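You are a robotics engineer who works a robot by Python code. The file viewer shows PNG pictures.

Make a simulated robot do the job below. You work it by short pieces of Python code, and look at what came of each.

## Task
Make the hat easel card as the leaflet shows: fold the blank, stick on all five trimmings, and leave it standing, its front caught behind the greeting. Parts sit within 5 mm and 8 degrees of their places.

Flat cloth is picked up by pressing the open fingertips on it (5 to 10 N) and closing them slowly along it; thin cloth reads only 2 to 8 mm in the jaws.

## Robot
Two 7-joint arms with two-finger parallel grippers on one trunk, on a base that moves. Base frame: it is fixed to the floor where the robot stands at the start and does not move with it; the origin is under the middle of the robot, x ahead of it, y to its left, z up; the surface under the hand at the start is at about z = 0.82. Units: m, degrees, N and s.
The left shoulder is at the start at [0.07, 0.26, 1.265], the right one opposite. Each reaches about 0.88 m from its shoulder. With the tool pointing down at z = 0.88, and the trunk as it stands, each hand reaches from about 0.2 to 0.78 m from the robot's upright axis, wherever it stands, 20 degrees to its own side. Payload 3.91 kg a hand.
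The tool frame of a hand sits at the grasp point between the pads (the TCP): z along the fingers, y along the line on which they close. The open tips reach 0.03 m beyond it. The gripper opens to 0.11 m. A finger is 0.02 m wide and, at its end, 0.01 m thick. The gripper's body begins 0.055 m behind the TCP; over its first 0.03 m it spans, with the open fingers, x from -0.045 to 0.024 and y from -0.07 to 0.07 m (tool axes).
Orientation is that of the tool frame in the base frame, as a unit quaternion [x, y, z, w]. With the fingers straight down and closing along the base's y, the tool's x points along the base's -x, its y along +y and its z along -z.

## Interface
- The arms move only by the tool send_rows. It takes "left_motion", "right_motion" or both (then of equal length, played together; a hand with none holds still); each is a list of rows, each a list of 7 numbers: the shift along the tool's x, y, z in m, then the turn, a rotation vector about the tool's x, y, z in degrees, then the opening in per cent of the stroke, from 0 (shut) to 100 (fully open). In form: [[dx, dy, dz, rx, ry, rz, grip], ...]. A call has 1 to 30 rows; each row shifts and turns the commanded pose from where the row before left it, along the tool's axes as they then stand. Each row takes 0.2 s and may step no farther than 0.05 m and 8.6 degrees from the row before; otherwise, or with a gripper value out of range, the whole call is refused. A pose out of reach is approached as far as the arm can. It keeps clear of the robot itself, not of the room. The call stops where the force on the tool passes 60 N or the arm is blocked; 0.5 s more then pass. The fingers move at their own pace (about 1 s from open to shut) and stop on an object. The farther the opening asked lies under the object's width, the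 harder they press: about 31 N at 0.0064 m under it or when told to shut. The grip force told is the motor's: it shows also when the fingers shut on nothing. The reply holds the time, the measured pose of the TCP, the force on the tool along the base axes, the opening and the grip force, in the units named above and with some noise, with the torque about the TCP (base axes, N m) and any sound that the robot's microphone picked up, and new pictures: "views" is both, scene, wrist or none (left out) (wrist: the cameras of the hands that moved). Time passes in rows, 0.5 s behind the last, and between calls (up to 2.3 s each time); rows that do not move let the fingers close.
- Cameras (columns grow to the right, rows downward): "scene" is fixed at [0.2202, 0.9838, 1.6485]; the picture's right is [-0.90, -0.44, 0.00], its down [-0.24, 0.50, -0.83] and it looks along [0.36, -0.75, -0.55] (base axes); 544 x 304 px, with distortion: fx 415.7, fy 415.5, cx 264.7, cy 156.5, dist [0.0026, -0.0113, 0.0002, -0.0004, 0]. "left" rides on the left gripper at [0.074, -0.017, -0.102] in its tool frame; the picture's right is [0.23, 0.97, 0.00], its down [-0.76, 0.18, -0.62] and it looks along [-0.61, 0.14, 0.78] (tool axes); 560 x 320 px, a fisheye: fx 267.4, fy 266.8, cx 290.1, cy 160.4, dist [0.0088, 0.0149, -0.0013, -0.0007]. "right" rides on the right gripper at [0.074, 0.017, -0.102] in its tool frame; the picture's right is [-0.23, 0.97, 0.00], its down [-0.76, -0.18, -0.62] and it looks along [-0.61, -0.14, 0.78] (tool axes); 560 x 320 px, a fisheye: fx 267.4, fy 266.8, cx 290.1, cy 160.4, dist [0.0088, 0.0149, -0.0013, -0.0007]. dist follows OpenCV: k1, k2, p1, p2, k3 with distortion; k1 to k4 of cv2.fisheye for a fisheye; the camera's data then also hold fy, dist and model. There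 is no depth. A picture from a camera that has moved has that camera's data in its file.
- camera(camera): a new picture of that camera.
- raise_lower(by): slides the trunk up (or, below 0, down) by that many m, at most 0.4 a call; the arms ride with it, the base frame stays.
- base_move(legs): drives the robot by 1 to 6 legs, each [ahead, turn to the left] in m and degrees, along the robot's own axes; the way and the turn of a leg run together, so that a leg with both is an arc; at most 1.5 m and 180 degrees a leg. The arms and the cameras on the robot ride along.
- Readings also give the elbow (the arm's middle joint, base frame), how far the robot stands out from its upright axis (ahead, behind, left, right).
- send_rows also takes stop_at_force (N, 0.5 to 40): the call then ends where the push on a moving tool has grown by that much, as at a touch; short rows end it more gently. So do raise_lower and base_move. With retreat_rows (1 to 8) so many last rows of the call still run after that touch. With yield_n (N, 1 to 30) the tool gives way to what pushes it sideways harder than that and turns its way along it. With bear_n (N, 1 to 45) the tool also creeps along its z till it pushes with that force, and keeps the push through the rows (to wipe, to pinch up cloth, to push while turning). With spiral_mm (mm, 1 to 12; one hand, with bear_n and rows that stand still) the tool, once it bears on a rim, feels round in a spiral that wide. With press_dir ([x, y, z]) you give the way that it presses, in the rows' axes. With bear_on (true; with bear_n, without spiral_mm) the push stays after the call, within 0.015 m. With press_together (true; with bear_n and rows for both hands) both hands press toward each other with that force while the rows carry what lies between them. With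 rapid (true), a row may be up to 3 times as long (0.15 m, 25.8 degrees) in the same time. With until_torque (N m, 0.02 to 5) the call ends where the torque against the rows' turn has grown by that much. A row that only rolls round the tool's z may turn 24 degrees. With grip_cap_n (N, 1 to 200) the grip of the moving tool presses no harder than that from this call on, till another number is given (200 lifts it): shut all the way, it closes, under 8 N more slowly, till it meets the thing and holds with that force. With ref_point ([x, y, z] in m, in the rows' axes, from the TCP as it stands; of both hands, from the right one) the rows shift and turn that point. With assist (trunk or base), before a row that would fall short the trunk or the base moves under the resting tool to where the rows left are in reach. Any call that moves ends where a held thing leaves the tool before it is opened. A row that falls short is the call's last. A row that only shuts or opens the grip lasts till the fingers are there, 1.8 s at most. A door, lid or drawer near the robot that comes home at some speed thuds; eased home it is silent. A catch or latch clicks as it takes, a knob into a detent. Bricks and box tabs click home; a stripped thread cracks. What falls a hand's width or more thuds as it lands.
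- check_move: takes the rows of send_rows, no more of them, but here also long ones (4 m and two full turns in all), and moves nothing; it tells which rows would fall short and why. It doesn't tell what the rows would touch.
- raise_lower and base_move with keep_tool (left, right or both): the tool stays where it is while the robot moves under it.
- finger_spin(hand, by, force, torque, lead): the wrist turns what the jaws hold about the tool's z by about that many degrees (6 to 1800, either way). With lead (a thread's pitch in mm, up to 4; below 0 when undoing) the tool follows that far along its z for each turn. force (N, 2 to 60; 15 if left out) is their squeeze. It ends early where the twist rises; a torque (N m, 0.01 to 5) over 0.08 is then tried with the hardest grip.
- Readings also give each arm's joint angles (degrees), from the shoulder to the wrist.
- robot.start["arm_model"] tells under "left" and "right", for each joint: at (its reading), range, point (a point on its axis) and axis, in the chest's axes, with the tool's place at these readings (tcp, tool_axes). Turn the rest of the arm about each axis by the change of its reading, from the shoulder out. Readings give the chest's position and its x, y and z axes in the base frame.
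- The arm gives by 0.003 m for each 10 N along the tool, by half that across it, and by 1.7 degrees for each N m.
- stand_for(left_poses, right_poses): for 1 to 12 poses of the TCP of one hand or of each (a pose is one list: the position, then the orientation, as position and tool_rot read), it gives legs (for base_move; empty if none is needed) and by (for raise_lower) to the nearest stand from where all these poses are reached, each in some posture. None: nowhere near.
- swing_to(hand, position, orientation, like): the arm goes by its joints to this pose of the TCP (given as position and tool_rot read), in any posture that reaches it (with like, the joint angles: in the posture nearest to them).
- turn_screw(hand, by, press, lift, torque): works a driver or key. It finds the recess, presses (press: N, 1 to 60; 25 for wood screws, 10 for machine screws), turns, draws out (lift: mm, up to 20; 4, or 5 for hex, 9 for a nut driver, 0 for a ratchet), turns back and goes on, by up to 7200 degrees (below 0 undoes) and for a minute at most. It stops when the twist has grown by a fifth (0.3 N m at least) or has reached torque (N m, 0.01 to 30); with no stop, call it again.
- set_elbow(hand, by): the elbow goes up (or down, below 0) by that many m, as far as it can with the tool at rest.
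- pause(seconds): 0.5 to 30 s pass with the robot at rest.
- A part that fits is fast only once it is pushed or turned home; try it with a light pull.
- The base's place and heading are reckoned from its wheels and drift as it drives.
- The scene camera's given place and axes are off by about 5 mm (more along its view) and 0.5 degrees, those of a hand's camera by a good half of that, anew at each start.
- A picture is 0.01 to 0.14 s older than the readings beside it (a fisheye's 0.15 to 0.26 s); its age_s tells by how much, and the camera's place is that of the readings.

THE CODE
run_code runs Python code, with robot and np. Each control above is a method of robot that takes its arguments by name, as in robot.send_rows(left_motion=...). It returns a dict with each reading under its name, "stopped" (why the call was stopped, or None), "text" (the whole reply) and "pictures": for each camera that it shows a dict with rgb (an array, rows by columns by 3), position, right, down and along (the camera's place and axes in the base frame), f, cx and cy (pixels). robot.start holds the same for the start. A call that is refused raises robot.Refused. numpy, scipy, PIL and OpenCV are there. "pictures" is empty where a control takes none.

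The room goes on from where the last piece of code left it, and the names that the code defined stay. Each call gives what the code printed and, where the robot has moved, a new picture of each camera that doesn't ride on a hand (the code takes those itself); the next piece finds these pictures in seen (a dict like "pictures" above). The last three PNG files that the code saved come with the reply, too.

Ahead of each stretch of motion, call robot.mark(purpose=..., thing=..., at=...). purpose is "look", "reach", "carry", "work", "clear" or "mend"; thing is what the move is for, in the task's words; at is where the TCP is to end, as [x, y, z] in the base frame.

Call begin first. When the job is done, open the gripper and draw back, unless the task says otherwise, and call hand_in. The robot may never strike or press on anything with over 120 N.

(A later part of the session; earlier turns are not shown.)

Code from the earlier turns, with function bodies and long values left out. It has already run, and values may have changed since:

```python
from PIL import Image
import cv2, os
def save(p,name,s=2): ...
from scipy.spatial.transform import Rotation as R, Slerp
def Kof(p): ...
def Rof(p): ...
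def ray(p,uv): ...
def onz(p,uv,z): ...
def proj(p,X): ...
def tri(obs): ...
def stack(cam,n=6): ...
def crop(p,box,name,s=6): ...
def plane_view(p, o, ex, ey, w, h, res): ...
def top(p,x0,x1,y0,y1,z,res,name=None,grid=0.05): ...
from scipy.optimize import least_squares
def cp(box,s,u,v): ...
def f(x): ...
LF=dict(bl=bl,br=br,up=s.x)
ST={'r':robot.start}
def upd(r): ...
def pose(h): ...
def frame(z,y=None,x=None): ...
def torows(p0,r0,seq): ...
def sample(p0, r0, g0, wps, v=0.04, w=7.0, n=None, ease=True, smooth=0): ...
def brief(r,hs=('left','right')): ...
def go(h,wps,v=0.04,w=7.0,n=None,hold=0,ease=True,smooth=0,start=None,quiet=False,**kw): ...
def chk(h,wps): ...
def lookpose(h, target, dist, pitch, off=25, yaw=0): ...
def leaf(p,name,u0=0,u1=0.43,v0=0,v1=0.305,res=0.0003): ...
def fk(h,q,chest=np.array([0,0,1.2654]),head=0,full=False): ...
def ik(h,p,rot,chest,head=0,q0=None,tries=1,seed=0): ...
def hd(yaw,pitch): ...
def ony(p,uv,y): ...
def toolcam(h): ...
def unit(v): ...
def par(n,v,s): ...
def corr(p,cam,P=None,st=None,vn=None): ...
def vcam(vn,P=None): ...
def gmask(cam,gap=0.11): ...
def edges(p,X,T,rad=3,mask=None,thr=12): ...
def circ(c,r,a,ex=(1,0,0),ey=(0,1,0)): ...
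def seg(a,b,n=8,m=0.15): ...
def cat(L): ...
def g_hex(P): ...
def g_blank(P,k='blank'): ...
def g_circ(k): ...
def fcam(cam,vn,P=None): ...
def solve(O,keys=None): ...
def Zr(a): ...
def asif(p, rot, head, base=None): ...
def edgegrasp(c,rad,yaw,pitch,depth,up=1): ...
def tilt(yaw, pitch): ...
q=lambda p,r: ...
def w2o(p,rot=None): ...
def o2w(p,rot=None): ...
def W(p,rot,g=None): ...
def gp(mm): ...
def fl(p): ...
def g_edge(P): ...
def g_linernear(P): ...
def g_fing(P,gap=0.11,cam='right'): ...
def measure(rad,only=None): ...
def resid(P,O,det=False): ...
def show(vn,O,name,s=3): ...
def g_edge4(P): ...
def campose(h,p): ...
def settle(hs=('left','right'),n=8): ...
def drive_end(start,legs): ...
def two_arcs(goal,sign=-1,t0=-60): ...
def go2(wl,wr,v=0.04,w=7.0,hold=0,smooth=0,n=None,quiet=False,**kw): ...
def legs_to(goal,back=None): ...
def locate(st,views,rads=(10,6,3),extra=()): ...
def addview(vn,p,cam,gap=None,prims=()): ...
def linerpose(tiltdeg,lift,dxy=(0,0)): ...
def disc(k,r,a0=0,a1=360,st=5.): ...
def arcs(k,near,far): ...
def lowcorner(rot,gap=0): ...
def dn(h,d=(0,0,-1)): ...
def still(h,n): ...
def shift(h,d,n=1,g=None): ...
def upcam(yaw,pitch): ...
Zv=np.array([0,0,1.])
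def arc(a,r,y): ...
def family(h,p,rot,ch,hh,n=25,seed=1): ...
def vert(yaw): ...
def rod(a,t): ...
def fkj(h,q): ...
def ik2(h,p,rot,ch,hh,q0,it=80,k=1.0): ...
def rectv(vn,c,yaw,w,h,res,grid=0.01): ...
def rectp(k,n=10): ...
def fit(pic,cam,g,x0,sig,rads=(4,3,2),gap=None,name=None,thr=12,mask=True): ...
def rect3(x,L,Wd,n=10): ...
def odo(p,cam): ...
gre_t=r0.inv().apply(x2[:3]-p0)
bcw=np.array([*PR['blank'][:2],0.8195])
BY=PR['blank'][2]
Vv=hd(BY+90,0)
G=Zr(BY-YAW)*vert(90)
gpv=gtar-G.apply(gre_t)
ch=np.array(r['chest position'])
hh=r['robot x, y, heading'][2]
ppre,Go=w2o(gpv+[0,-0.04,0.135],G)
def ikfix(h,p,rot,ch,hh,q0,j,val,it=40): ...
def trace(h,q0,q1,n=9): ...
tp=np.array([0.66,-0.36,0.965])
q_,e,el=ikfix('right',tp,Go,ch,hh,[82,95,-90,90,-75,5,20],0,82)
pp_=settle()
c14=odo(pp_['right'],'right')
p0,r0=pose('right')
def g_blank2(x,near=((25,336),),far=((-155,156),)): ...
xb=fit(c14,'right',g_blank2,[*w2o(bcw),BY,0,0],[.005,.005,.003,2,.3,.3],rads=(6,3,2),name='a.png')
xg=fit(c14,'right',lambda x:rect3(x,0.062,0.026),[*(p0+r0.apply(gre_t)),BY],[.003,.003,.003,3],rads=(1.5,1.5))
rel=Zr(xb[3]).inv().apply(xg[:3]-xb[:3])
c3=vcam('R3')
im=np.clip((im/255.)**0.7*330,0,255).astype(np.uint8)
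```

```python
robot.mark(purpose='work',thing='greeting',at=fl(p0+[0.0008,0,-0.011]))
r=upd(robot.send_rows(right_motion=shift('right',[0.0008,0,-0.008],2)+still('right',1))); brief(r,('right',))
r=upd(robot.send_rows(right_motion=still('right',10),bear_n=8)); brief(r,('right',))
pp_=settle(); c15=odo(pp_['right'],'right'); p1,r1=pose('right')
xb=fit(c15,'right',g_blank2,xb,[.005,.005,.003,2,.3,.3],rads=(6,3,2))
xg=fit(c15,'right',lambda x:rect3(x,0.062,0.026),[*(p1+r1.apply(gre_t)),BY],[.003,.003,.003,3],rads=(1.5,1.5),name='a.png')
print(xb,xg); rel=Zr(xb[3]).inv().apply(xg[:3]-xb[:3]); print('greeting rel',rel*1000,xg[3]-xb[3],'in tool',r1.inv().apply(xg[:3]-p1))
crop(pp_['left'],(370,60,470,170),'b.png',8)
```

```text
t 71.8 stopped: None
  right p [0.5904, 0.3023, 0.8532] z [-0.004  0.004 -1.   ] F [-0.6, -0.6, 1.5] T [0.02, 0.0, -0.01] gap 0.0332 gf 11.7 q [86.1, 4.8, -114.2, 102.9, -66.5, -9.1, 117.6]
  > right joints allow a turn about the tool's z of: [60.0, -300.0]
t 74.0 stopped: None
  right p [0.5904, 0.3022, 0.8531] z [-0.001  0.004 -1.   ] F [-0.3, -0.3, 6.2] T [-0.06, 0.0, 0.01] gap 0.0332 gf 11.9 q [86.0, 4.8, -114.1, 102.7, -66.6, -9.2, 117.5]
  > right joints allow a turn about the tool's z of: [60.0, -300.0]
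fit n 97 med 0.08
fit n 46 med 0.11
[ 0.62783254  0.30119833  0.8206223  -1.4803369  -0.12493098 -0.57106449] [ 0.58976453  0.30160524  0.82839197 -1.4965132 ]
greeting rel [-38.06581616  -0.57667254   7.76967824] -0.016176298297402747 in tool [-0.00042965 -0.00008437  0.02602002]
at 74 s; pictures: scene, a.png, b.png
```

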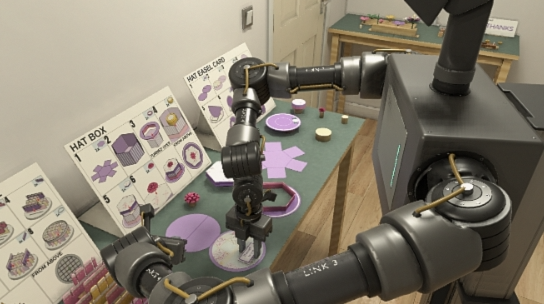

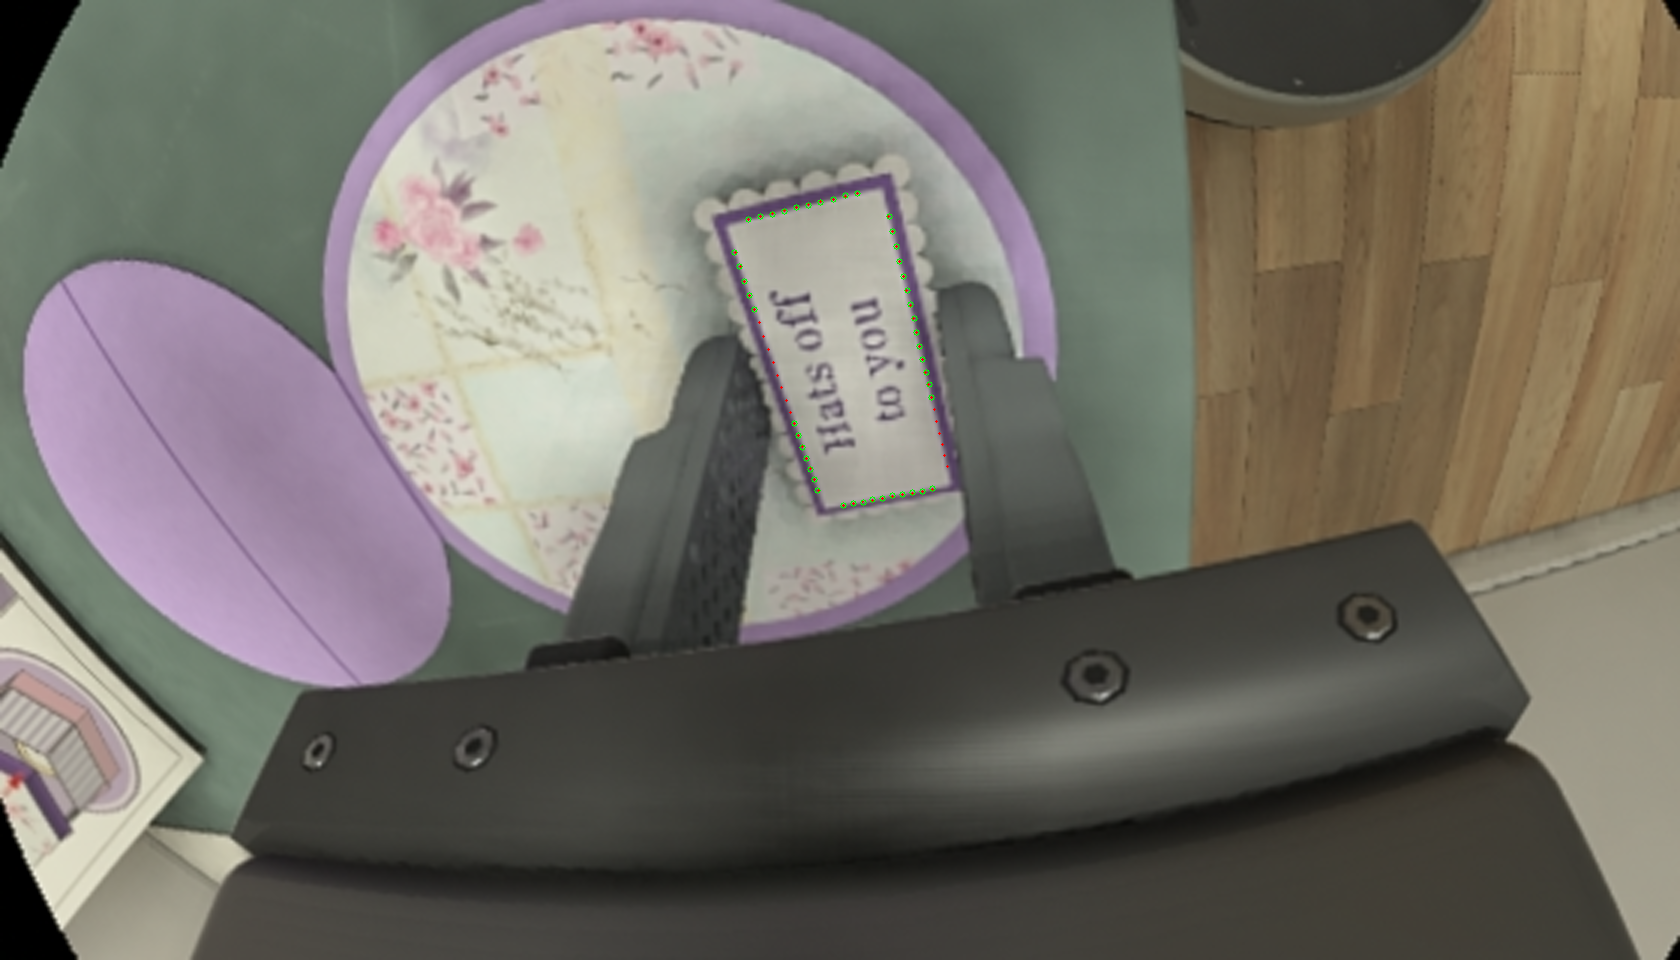

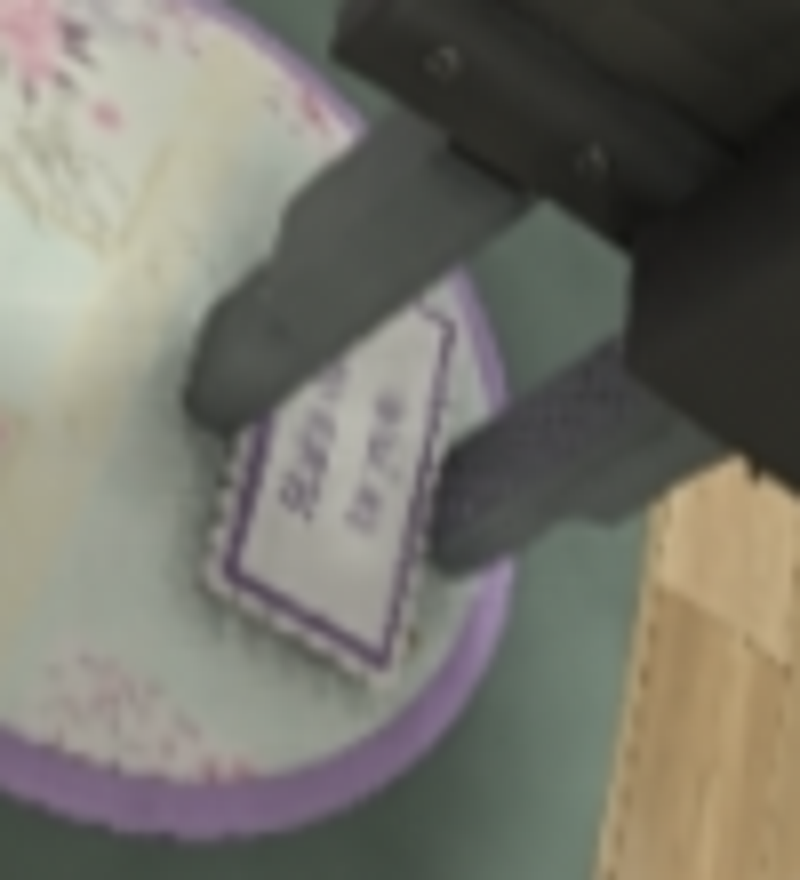

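```python
r=upd(robot.send_rows(right_motion=still('right',7),bear_n=13)); brief(r,('right',))
ims=[top(vcam(v_),0.55,0.95,0.42,0.62,0.86,0.0005,grid=0.05) for v_ in ('S0','L1','L7')]
Image.fromarray(np.hstack(ims)).save('a.png')
ims=[top(vcam(v_),0.55,0.95,0.42,0.62,0.89,0.0005,grid=0.05) for v_ in ('S0','L1','L7')]
Image.fromarray(np.hstack(ims)).save('b.png')
```

```text
t 75.5 stopped: None
  right p [0.5906, 0.3024, 0.8536] z [-0.001  0.004 -1.   ] F [0.5, -1.1, 12.3] T [-0.04, 0.03, -0.01] gap 0.0335 gf 12.3 q [85.9, 4.8, -114.2, 102.6, -66.5, -9.3, 117.3]
  > right joints allow a turn about the tool's z of: [60.0, -300.0]
at 76 s; pictures: scene, a.png, b.png
```

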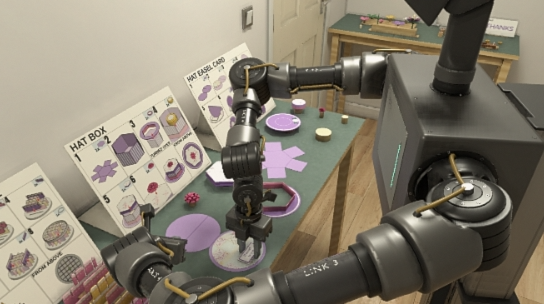

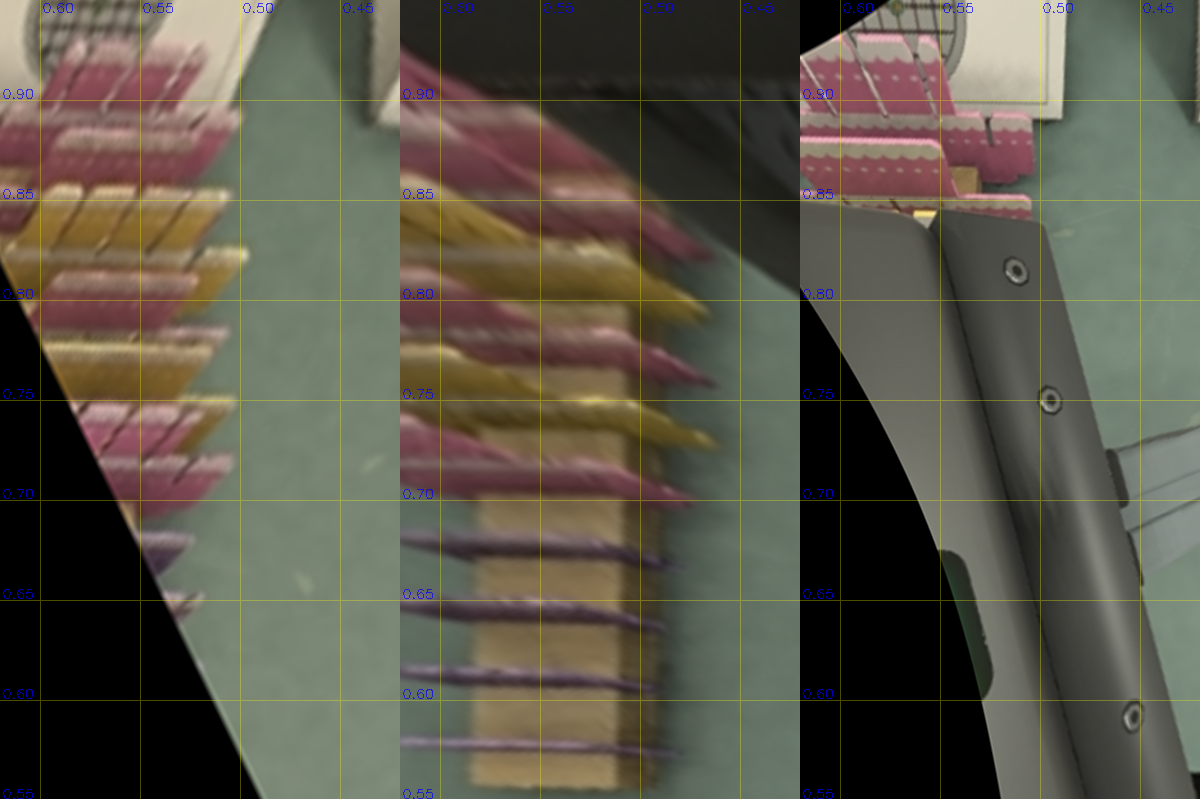

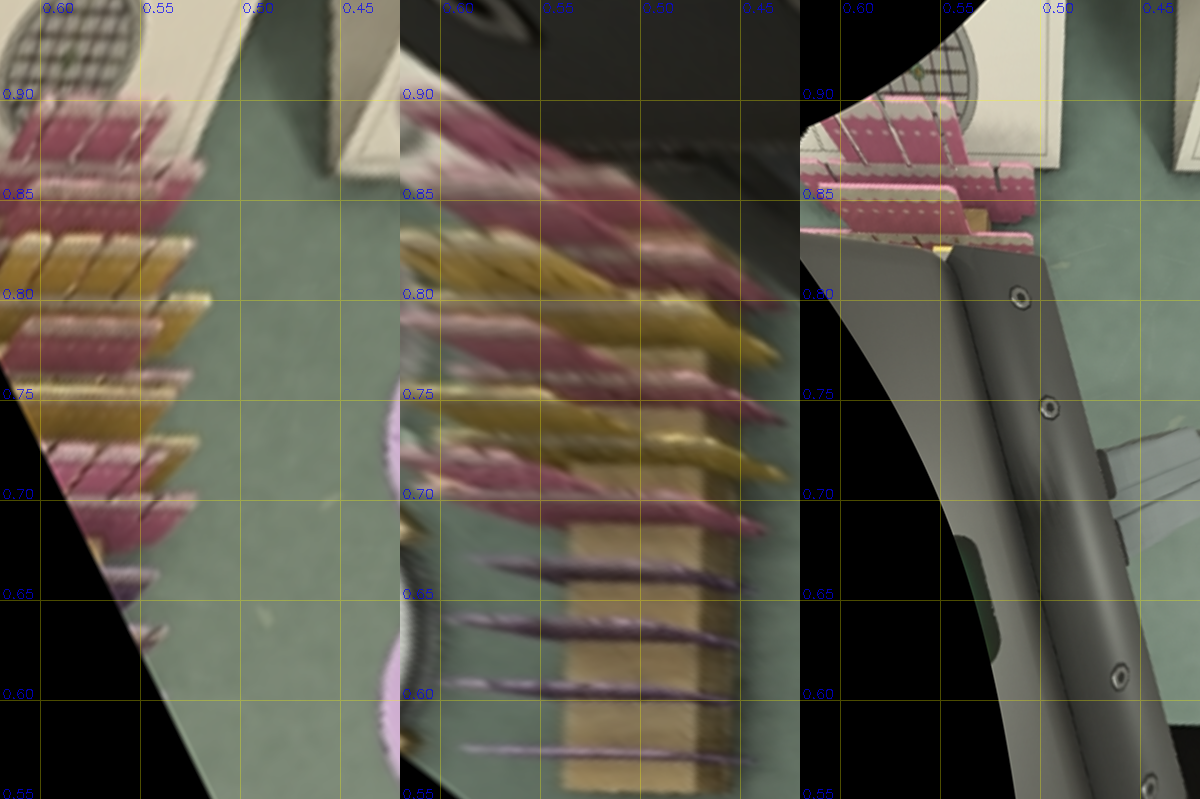

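```python
pp_=settle(); p1,r1=pose('right')
# card frame in the robot's own frame at this stand
C0=np.array([0.6281,0.3014,0.8200]); CY=-1.46; U=hd(CY,0); Vv=hd(CY+90,0); H0=C0+0.0725*U; F0=C0-0.0765*U
def tipped(deg,lift=0.0025):
    T=R.from_rotvec(-deg*Vv,degrees=True); return F0+T.apply(p1-F0)+[0,0,lift],T*r1
def tipat(t,rot): return np.array(t)-rot.apply([0,0,0.03])
RODL=upcam(-78,38)
stand=F0+0.212*U+0.105*Vv+[0,0,0.036]
wr=[(*tipped(a_,0.003),None) for a_ in (0,6,12,17)]
wl=[(tipat(stand,RODL),RODL,None)]
chk('right',wr); chk('left',wl+[(tipat(F0+0.212*U+0.056*Vv+[0,0,0.026],RODL),None,None)])
```

```text
every row is in reach
every row is in reach
at 76 s; pictures: scene
```

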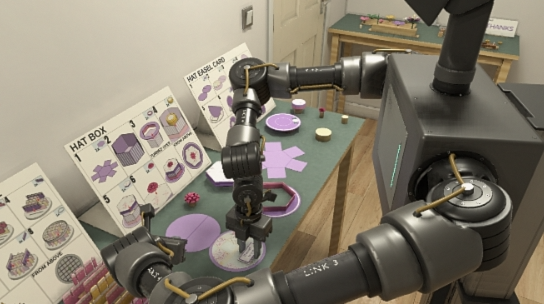

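```python
robot.mark(purpose='work',thing='blank (fold at the hinge)',at=fl(tipped(17,0.006)[0]))
wr=[(*tipped(a_,0.006),None) for a_ in (0,6,12,17)]
go2(wl,wr,v=0.02,w=3.5,hold=1)
pp_=settle(); save(pp_['right'],'a.png',2); save(pp_['left'],'b.png',3)
print(pose('right')[0]-tipped(17,0.006)[0])
```

```text
t 77.3 stopped: None
  left p [0.7631, 0.4243, 0.8733] z [ 0.166 -0.77  -0.616] F [0.1, -0.7, -1.1] T [0.05, -0.02, 0.02] gap 0.0001 gf 24.1 q [73.3, 10.3, -100.9, 47.4, -36.7, 40.0, -137.8]
  right p [0.5796, 0.3025, 0.8654] z [ 0.292 -0.008 -0.956] F [0.1, 0.1, 0.0] T [-0.02, -0.03, 0.02] gap 0.0333 gf 12.0 q [90.0, -6.2, -121.3, 110.9, -73.3, -22.4, 138.7]
  > left joints allow a turn about the tool's z of: [80.0, -350.0]
  > right joints allow a turn about the tool's z of: [30.0, -320.0]
[-0.00097954  0.00170841 -0.00319474]
at 77 s; pictures: scene, a.png, b.png
```

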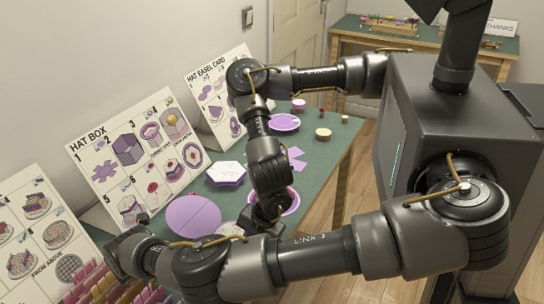

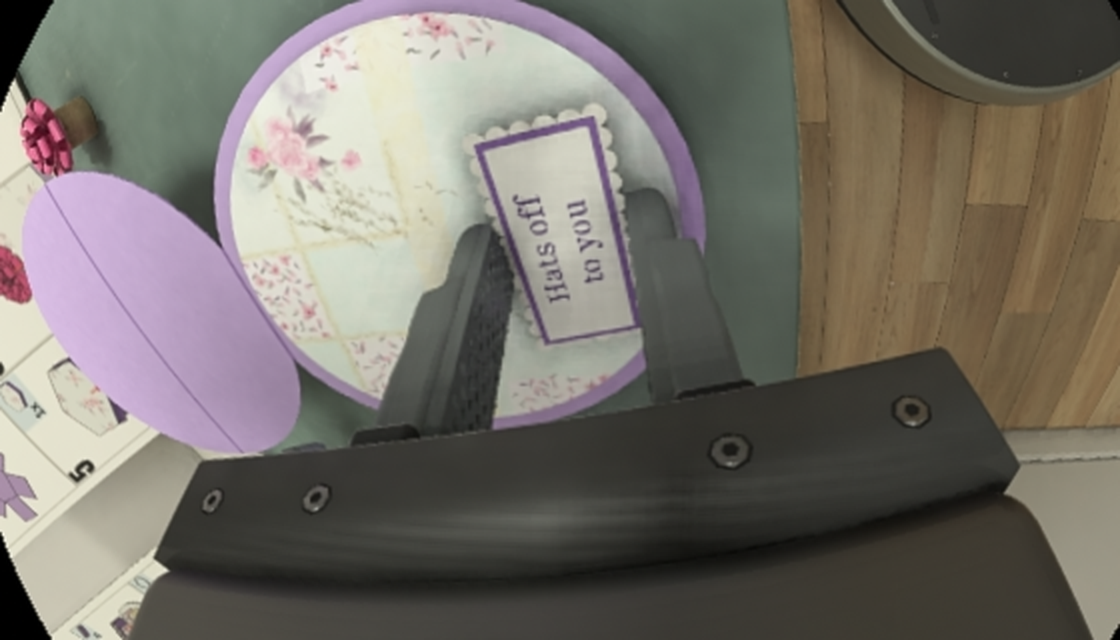

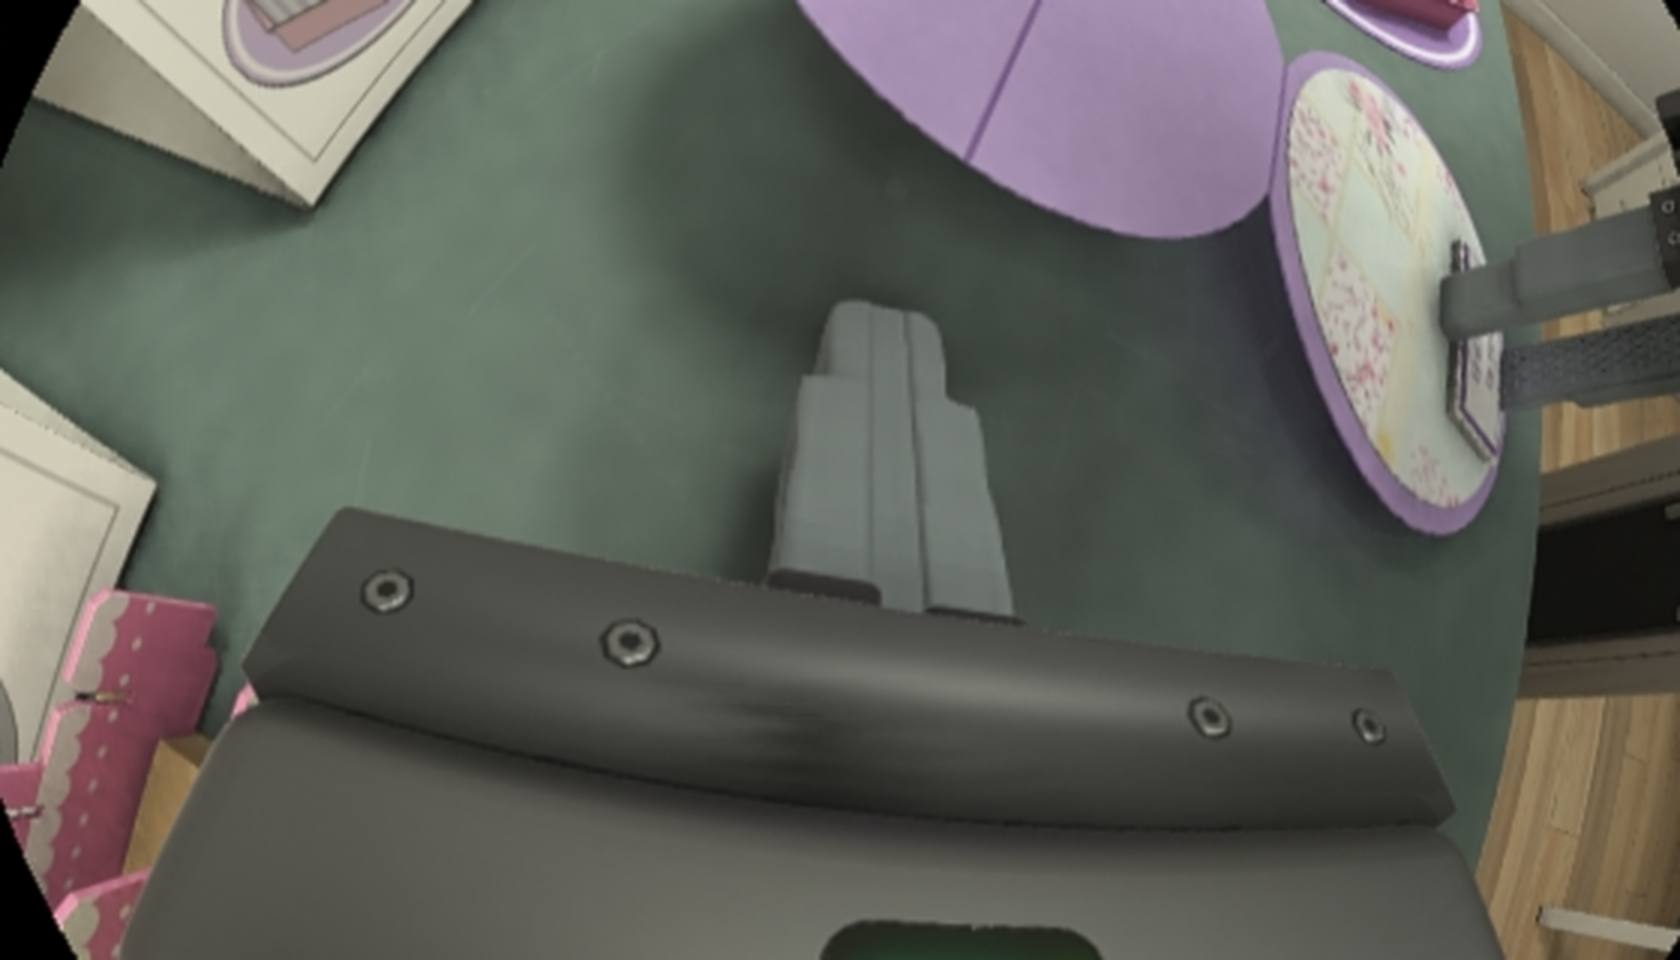

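```python
RC=0.0765; DH=0.0725
def cardframes(x):
    # x: centre(3), yaw, pitch(up at the back), roll, hinge angle, mid angle
    T=Zr(x[3])*R.from_euler('y',-x[4],degrees=True)*R.from_euler('x',x[5],degrees=True); c=np.array(x[:3])
    TA=T*R.from_euler('y',-x[6],degrees=True); ridge=c+T.apply([DH,0,0])+TA.apply([DH,0,0]); TB=TA*R.from_euler('y',-x[7],degrees=True)
    return c,T,ridge,TA,TB
def g_card(x,parts='0AB',st=4.):
    c,T,ridge,TA,TB=cardframes(x); L=[]
    def add(o,Tt,a,r=RC):
        X,Tn=circ([0,0,0],r,a); L.append((Tt.apply(X)+o,Tt.apply(Tn)))
    if '0' in parts: add(c,T,np.arange(22,339,st))
    if 'A' in parts: add(ridge,TA,np.r_[np.arange(92,159,st),np.arange(202,269,st)])
    if 'B' in parts: add(ridge,TB,np.arange(-88,89,st))
    return cat(L)
def fitm(pics,g,x0,sig,rads=(5,3,2),names=None,thr=10,xs=None):
    # pics: list of (picture, camera name); each picture gets its own small pose error
    x0=np.array(x0,float); x=x0.copy() if xs is None else np.array(xs,float); sig=np.array(sig,float); n0=len(x0); E=np.zeros((len(pics),3))
    ms=[gmask(c,ST['r'][c+'_finger_gap']) if c!='scene' else None for p,c in pics]
    def pc(i,e): q=dict(pics[i][0]); q['position']=q['position']+e; return q
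    for rad in rads:
        X,T=g(x); M=[edges(pc(i,E[i]),X,T,rad,ms[i],thr) for i in range(len(pics))]
        def f(z):
            X=g(x0+z[:n0]*sig)[0]; e_=z[n0:].reshape(-1,3)*0.001
            r=np.concatenate([((proj(pc(i,e_[i]),X)-e)*n).sum(1)[ok]/0.3 for i,(e,n,ok) in enumerate(M)])
            return np.r_[np.sign(r)*np.sqrt(2*np.log1p(r*r/2)),z*2]
        z=least_squares(f,np.r_[(x-x0)/sig,E.ravel()/0.001]).x; x=x0+z[:n0]*sig; E=z[n0:].reshape(-1,3)*0.001
    X=g(x)[0]
    for i,(e,n,ok) in enumerate(M):
        u=proj(pc(i,E[i]),X); r=((u-e)*n).sum(1)[ok]; print('fit',pics[i][1],'n',ok.sum(),'med',np.median(np.abs(r)).round(2) if ok.any() else None,'shift',(E[i]*1000).round(1))
        if names and names[i]:
            s_=3; im=cv2.resize(pics[i][0]['rgb'],None,fx=s_,fy=s_,interpolation=cv2.INTER_CUBIC)
            for a,b_,o in zip(u,e,ok):
                if np.abs(a).max()<2000: cv2.circle(im,tuple(((a+.5)*s_-.5).round().astype(int).tolist()),2,(255,0,0),-1)
                if o: cv2.circle(im,tuple(((b_+.5)*s_-.5).round().astype(int).tolist()),4,(0,255,0),1)
            Image.fromarray(im).save(names[i])
    return x
def hands(pp): return [(odo(pp[h],h),h) for h in pp]
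T17=R.from_rotvec(-17*Vv,degrees=True)
xc=fitm(hands(pp_),g_card,[*(F0+T17.apply(C0-F0)+[-.001,.001,0.003]),CY,17,0,-1,0],[.005]*3+[2,2,2,5,3],rads=(8,5,3,2),names=['a.png',None])
print(xc); c,T,ridge,TA,TB=cardframes(xc); print('front',c-T.apply([RC,0,0]),'ridge',ridge,'left end',ridge+TA.apply([0,RC,0]))
```

```text
fit left n 99 med 0.19 shift [-0.5  0.8  3.1]
fit right n 98 med 0.14 shift [ 0.4 -0.8 -3. ]
[ 0.62478281  0.30187676  0.84297461 -1.43491574 16.74089259 -0.17631359 -1.4580234  -0.09864689]
front [0.55154807 0.30371124 0.82093924] ridge [0.76410234 0.29838124 0.88296769] left end [0.76608578 0.37485519 0.88274226]
at 77 s; pictures: a.png
```

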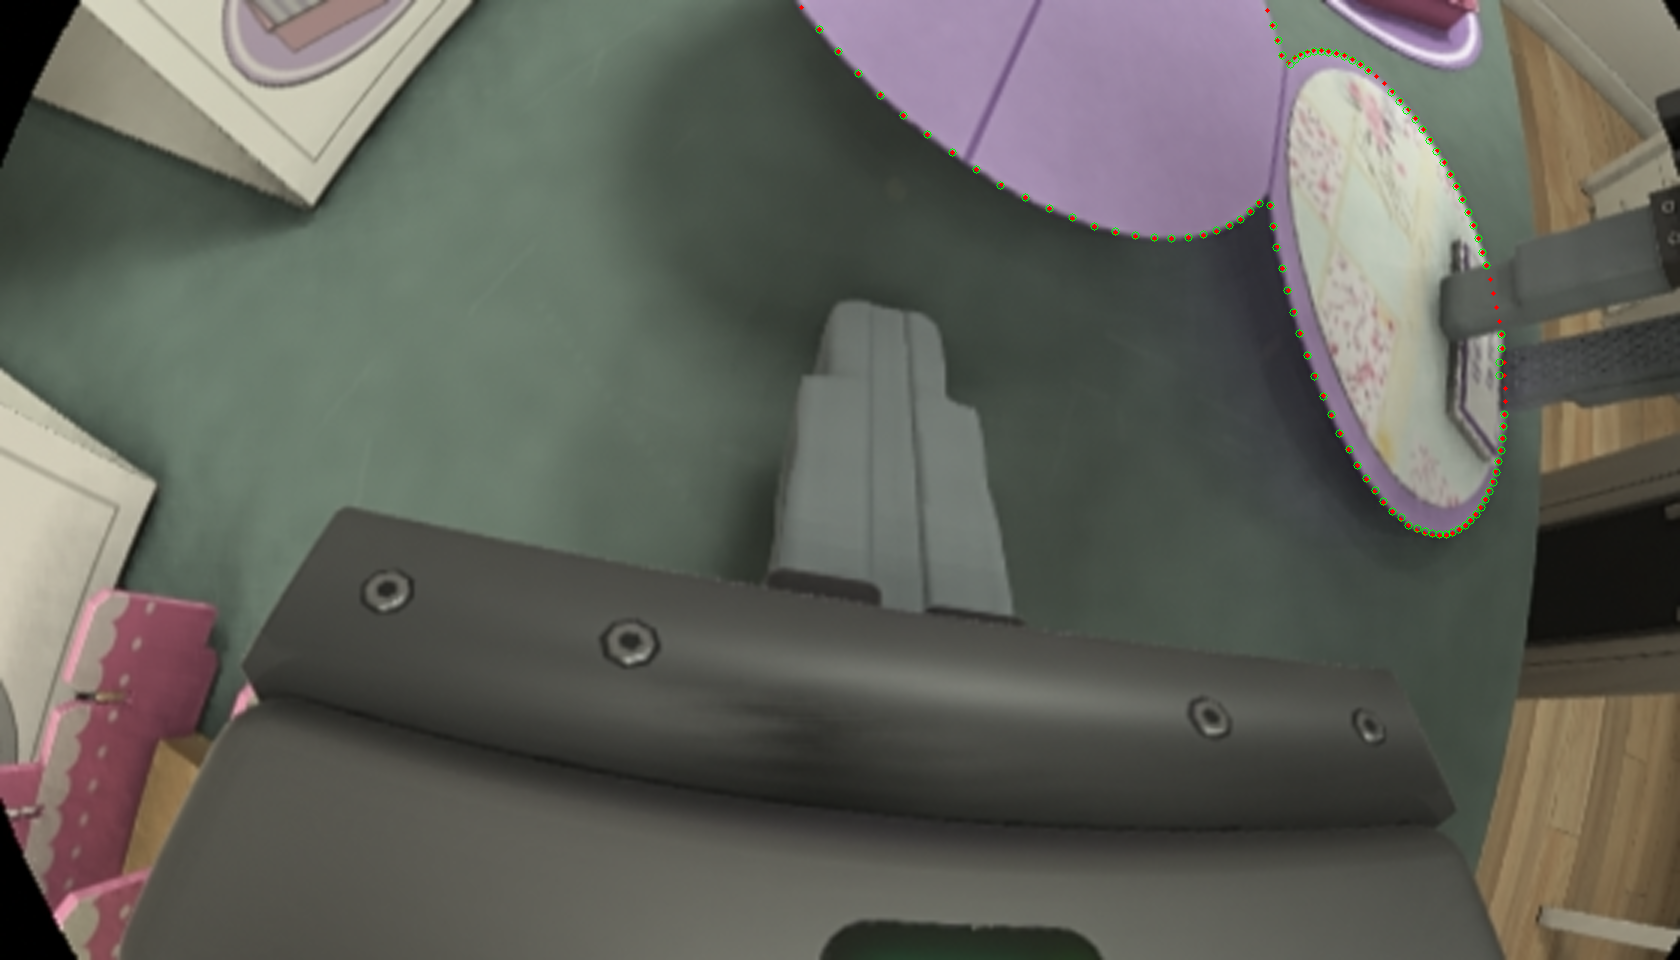

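```python
old=pp_; pp_=settle()
for h in pp_: print(h,pp_[h]['position']-old[h]['position'],pp_[h]['age_s'],np.abs(pp_[h]['rgb'].astype(float)-old[h]['rgb']).mean())
xc=fitm(hands(pp_),g_card,xc,[.005]*3+[2,2,2,5,3],rads=(4,3,2))
print(xc)
for h in pp_:
    print(h,fitm([(odo(pp_[h],h),h)],g_card,xc,[.01]*3+[2,3,3,5,3],rads=(4,3,2)))
print(ST['r']['chest position'])
```

```text
left [0. 0. 0.] 0.208 2.070159970238095
right [0. 0. 0.] 0.165 0.6162462797619047
fit left n 99 med 0.19 shift [-0.4  0.8  3.1]
fit right n 98 med 0.14 shift [ 0.4 -0.8 -3.1]
[ 0.62479981  0.30186219  0.84292007 -1.43637423 16.74178274 -0.18023357 -1.45277151 -0.12586241]
fit left n 102 med 0.15 shift [0. 0. 0.]
left [ 0.62458997  0.30048121  0.83923392 -1.66991304 16.51792495 -0.10284265 -1.80997943 -0.01641217]
fit right n 98 med 0.1 shift [ 0. -0. -0.]
right [ 0.62444883  0.30268629  0.84544734 -1.4448212  17.26332089 -0.36855363 -2.22528458  0.30757835]
[0.1724, 0.2079, 1.255]
at 77 s; pictures: none, as the robot has not moved
```

```python
r=upd(robot.pause(seconds=0.5)); brief(r)
old=pp_; pp_=settle()
for h in pp_: print(h,pp_[h]['position']-old[h]['position'],pose(h)[0])
for h in pp_:
    print(h,fitm([(odo(pp_[h],h),h)],g_card,xc,[.01]*3+[2,3,3,5,3],rads=(6,4,3,2)))
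```

```text
t 77.8 stopped: None
  left p [0.7628, 0.4245, 0.8732] z [ 0.168 -0.768 -0.618] F [-0.6, 1.1, 0.4] T [0.0, 0.02, -0.02] gap 0.0001 gf 24.4 q [73.3, 10.3, -100.9, 47.6, -36.7, 39.8, -137.8]
  right p [0.5794, 0.3025, 0.8651] z [ 0.291 -0.009 -0.957] F [-0.3, 0.2, 0.0] T [-0.05, 0.02, 0.0] gap 0.0333 gf 11.7 q [89.9, -6.2, -121.3, 110.8, -73.3, -22.3, 138.6]
left [-0.0004  0.     -0.0001] [0.76228 0.42605 0.87103]
right [-0.0001  0.     -0.0002] [0.57813 0.30306 0.86583]
fit left n 100 med 0.18 shift [ 0. -0.  0.]
left [ 0.62343112  0.30193754  0.84144281 -1.41950244 16.92215442 -0.50307642 -1.73801832 -0.11480805]
fit right n 98 med 0.11 shift [ 0. -0. -0.]
right [ 0.62427848  0.30269245  0.84510308 -1.42115403 17.23796285 -0.41744263 -2.21486384  0.25824117]
at 78 s; pictures: scene
```

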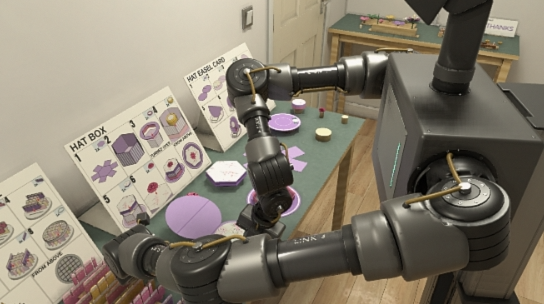

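```python
def settle(hs=('left','right'),n=6):
    # pictures; the camera pose is tied to the mean of the reported and the picture's own tool position
    r=dict(ST['r']); out={}
    for h in hs:
        p=stack(h,n); a,b_=campose(h,p); m=0.7*np.array(r[h+'_position'])+0.3*a
        p['position']=p['position']+m-a; r[h+'_position']=m.round(5); r[h+'_tool_rot']=b_.as_quat(); out[h]=p
    ST['r']=r; return out
ST['r']=r; pp_=settle()
under=F0+0.212*U+0.055*Vv+[0,0,0.025]
robot.mark(purpose='work',thing='blank (fold at the hinge)',at=fl(tipat(under,RODL)))
go('left',[(tipat(under+0.02*Vv+[0,0,.001],RODL),RODL,None),(tipat(under,RODL),None,None)],v=0.02)
def arc(a,r,y): return H0+r*(np.cos(np.radians(a))*U+np.sin(np.radians(a))*Zv)+y*Vv
p1=np.array([0.5904,0.3022,0.8533])
wr=[(*tipped(a_,l_),None) for a_,l_ in ((11,.003),(5,.0025),(0,.002))]
wl=[(tipat(arc(30,0.074,0.054),RODL),None,None)]
go2(wl,wr,v=0.02,w=3.5,hold=1)
r=upd(robot.send_rows(right_motion=still('right',4),bear_n=4,bear_on=True)); brief(r)
pp_=settle(); save(pp_['right'],'a.png',2)
xc=fitm(hands(pp_),g_card,[*C0,CY,0,0,42,0],[.004]*3+[2,1,1,10,3],rads=(12,8,5,3,2),names=['b.png',None]); print(xc)
```

```text
t 79.0 stopped: None
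  left p [0.7599, 0.3749, 0.8659] z [ 0.165 -0.769 -0.618] F [0.1, 0.2, -0.6] T [-0.03, 0.0, 0.03] gap 0.0001 gf 24.5 q [70.7, 6.5, -99.4, 47.8, -35.7, 35.0, -136.6]
  > left joints allow a turn about the tool's z of: [80.0, -350.0]
t 80.7 stopped: None
  left p [0.7618, 0.3753, 0.874] z [ 0.16  -0.771 -0.617] F [0.2, -0.1, 0.0] T [0.0, -0.01, 0.03] gap 0.0001 gf 24.2 q [71.6, 6.9, -99.3, 48.7, -36.2, 35.1, -136.3]
  right p [0.5907, 0.302, 0.8552] z [-0.003  0.006 -1.   ] F [-0.1, 1.0, 0.6] T [0.0, -0.03, -0.02] gap 0.0333 gf 12.2 q [86.7, 3.9, -117.3, 102.1, -63.2, -8.8, 117.5]
  > left joints allow a turn about the tool's z of: [80.0, -350.0]
  > right joints allow a turn about the tool's z of: [60.0, -300.0]
t 81.7 stopped: None
  left p [0.7618, 0.3752, 0.8739] z [ 0.16  -0.771 -0.617] F [-0.1, -0.3, 0.0] T [-0.07, 0.01, 0.01] gap 0.0001 gf 24.4 q [71.6, 6.8, -99.3, 48.7, -36.2, 35.2, -136.4]
  right p [0.5913, 0.3016, 0.8544] z [-0.007  0.004 -1.   ] F [0.9, -0.1, 3.5] T [-0.02, 0.12, -0.04] gap 0.0333 gf 11.4 q [86.6, 3.9, -117.3, 101.9, -63.2, -8.6, 117.3]
  > right joints allow a turn about the tool's z of: [60.0, -300.0]
fit left n 85 med 0.1 shift [0.5 0.6 0.2]
fit right n 56 med 0.14 shift [-0.5 -0.3 -0.3]
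[ 0.62828822  0.29720788  0.82211836 -6.84456654  2.07425118  0.28150936 42.51202802  1.15742085]
at 82 s; pictures: scene, a.png, b.png
```

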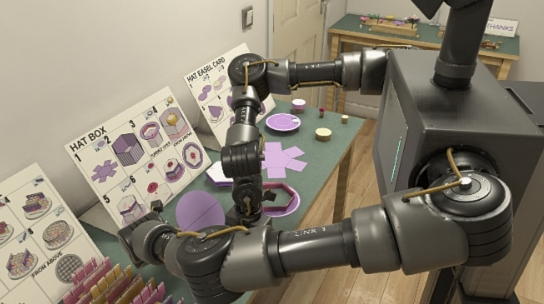

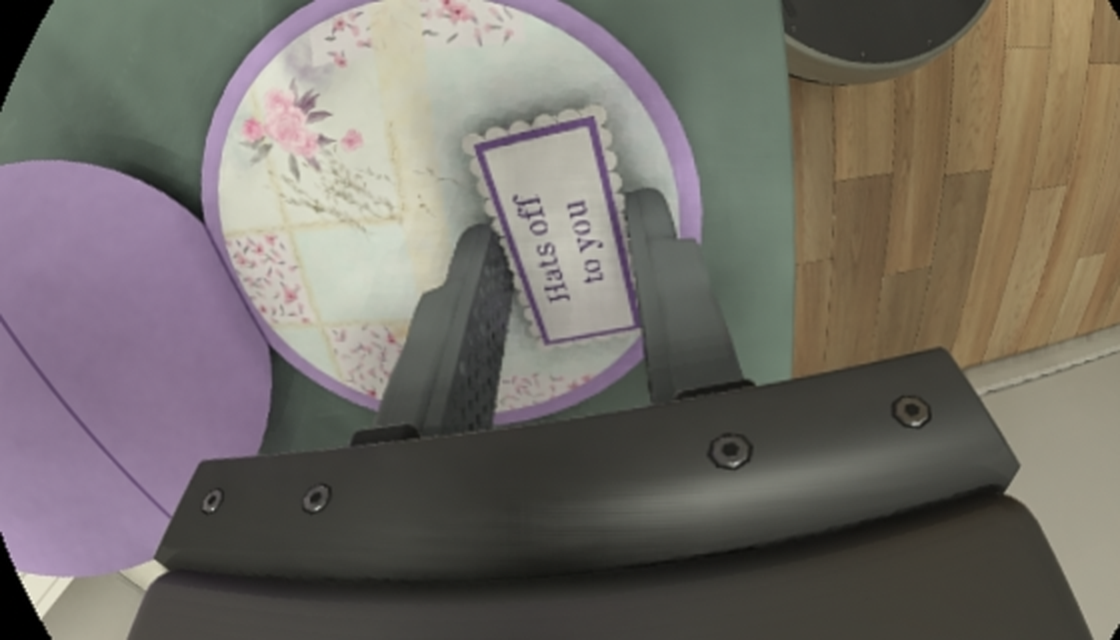

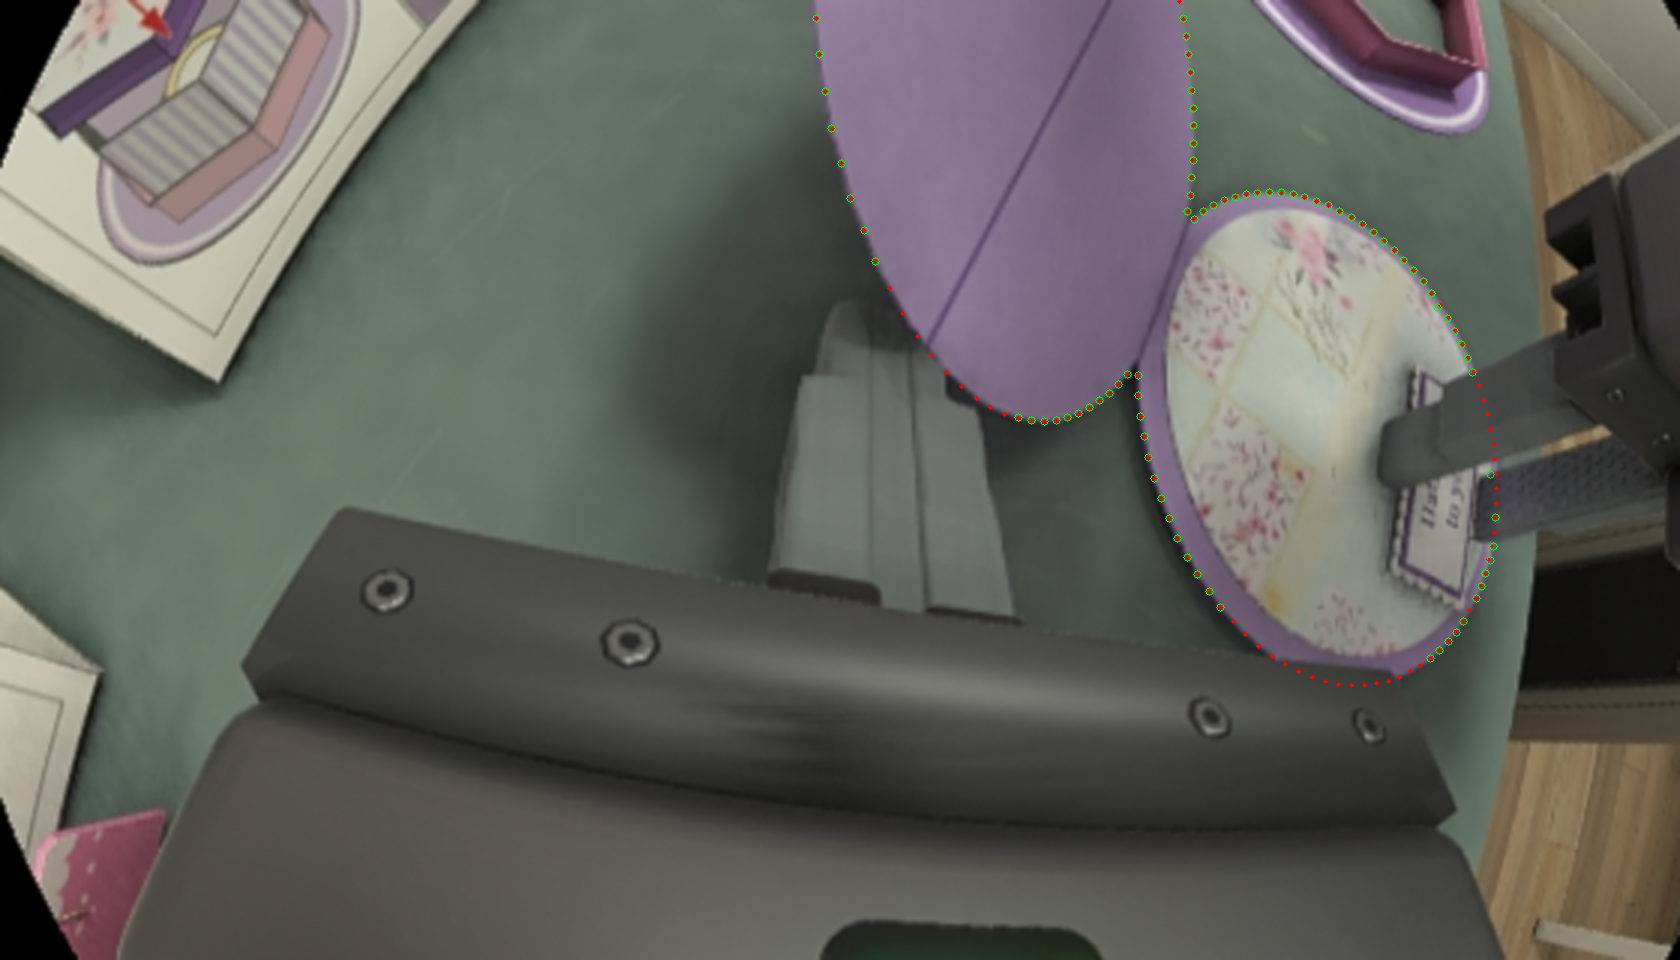

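```python
tp=arc(17,0.082,0.064)
robot.mark(purpose='mend',thing='blank (twist under the greeting)',at=fl(tipat(tp,RODL)))
go('left',[(tipat(tp,RODL),None,None)],v=0.008,hold=2); brief(ST['r'],('right',))
pp_=settle()
xc=fitm(hands(pp_),g_card,[*C0,-4,1,0,35,0],[.004]*3+[4,2,1,10,3],rads=(14,8,5,3,2),names=['b.png','a.png']); print(xc)
```

```text
t 83.0 stopped: None
  left p [0.7761, 0.3838, 0.8631] z [ 0.158 -0.772 -0.616] F [0.0, 0.1, 0.0] T [0.01, 0.02, -0.02] gap 0.0001 gf 24.3 q [71.5, 2.6, -103.2, 38.1, -34.8, 42.3, -137.6]
  > left joints allow a turn about the tool's z of: [80.0, -330.0]
t 83.0 stopped: None
  right p [0.5912, 0.3017, 0.8544] z [-0.006  0.006 -1.   ] F [-0.4, 0.1, 2.9] T [0.03, 0.09, -0.02] gap 0.0333 gf 12.0 q [86.6, 3.9, -117.3, 101.9, -63.2, -8.6, 117.2]
  > left joints allow a turn about the tool's z of: [80.0, -330.0]
fit left n 102 med 0.15 shift [0.7 0.9 0.4]
fit right n 68 med 0.12 shift [-0.7 -0.6 -0.5]
[ 0.62803711  0.29704321  0.82182385 -6.73049704  2.06984205  0.30754051 22.29210115  0.03206738]
at 83 s; pictures: scene, b.png, a.png
```

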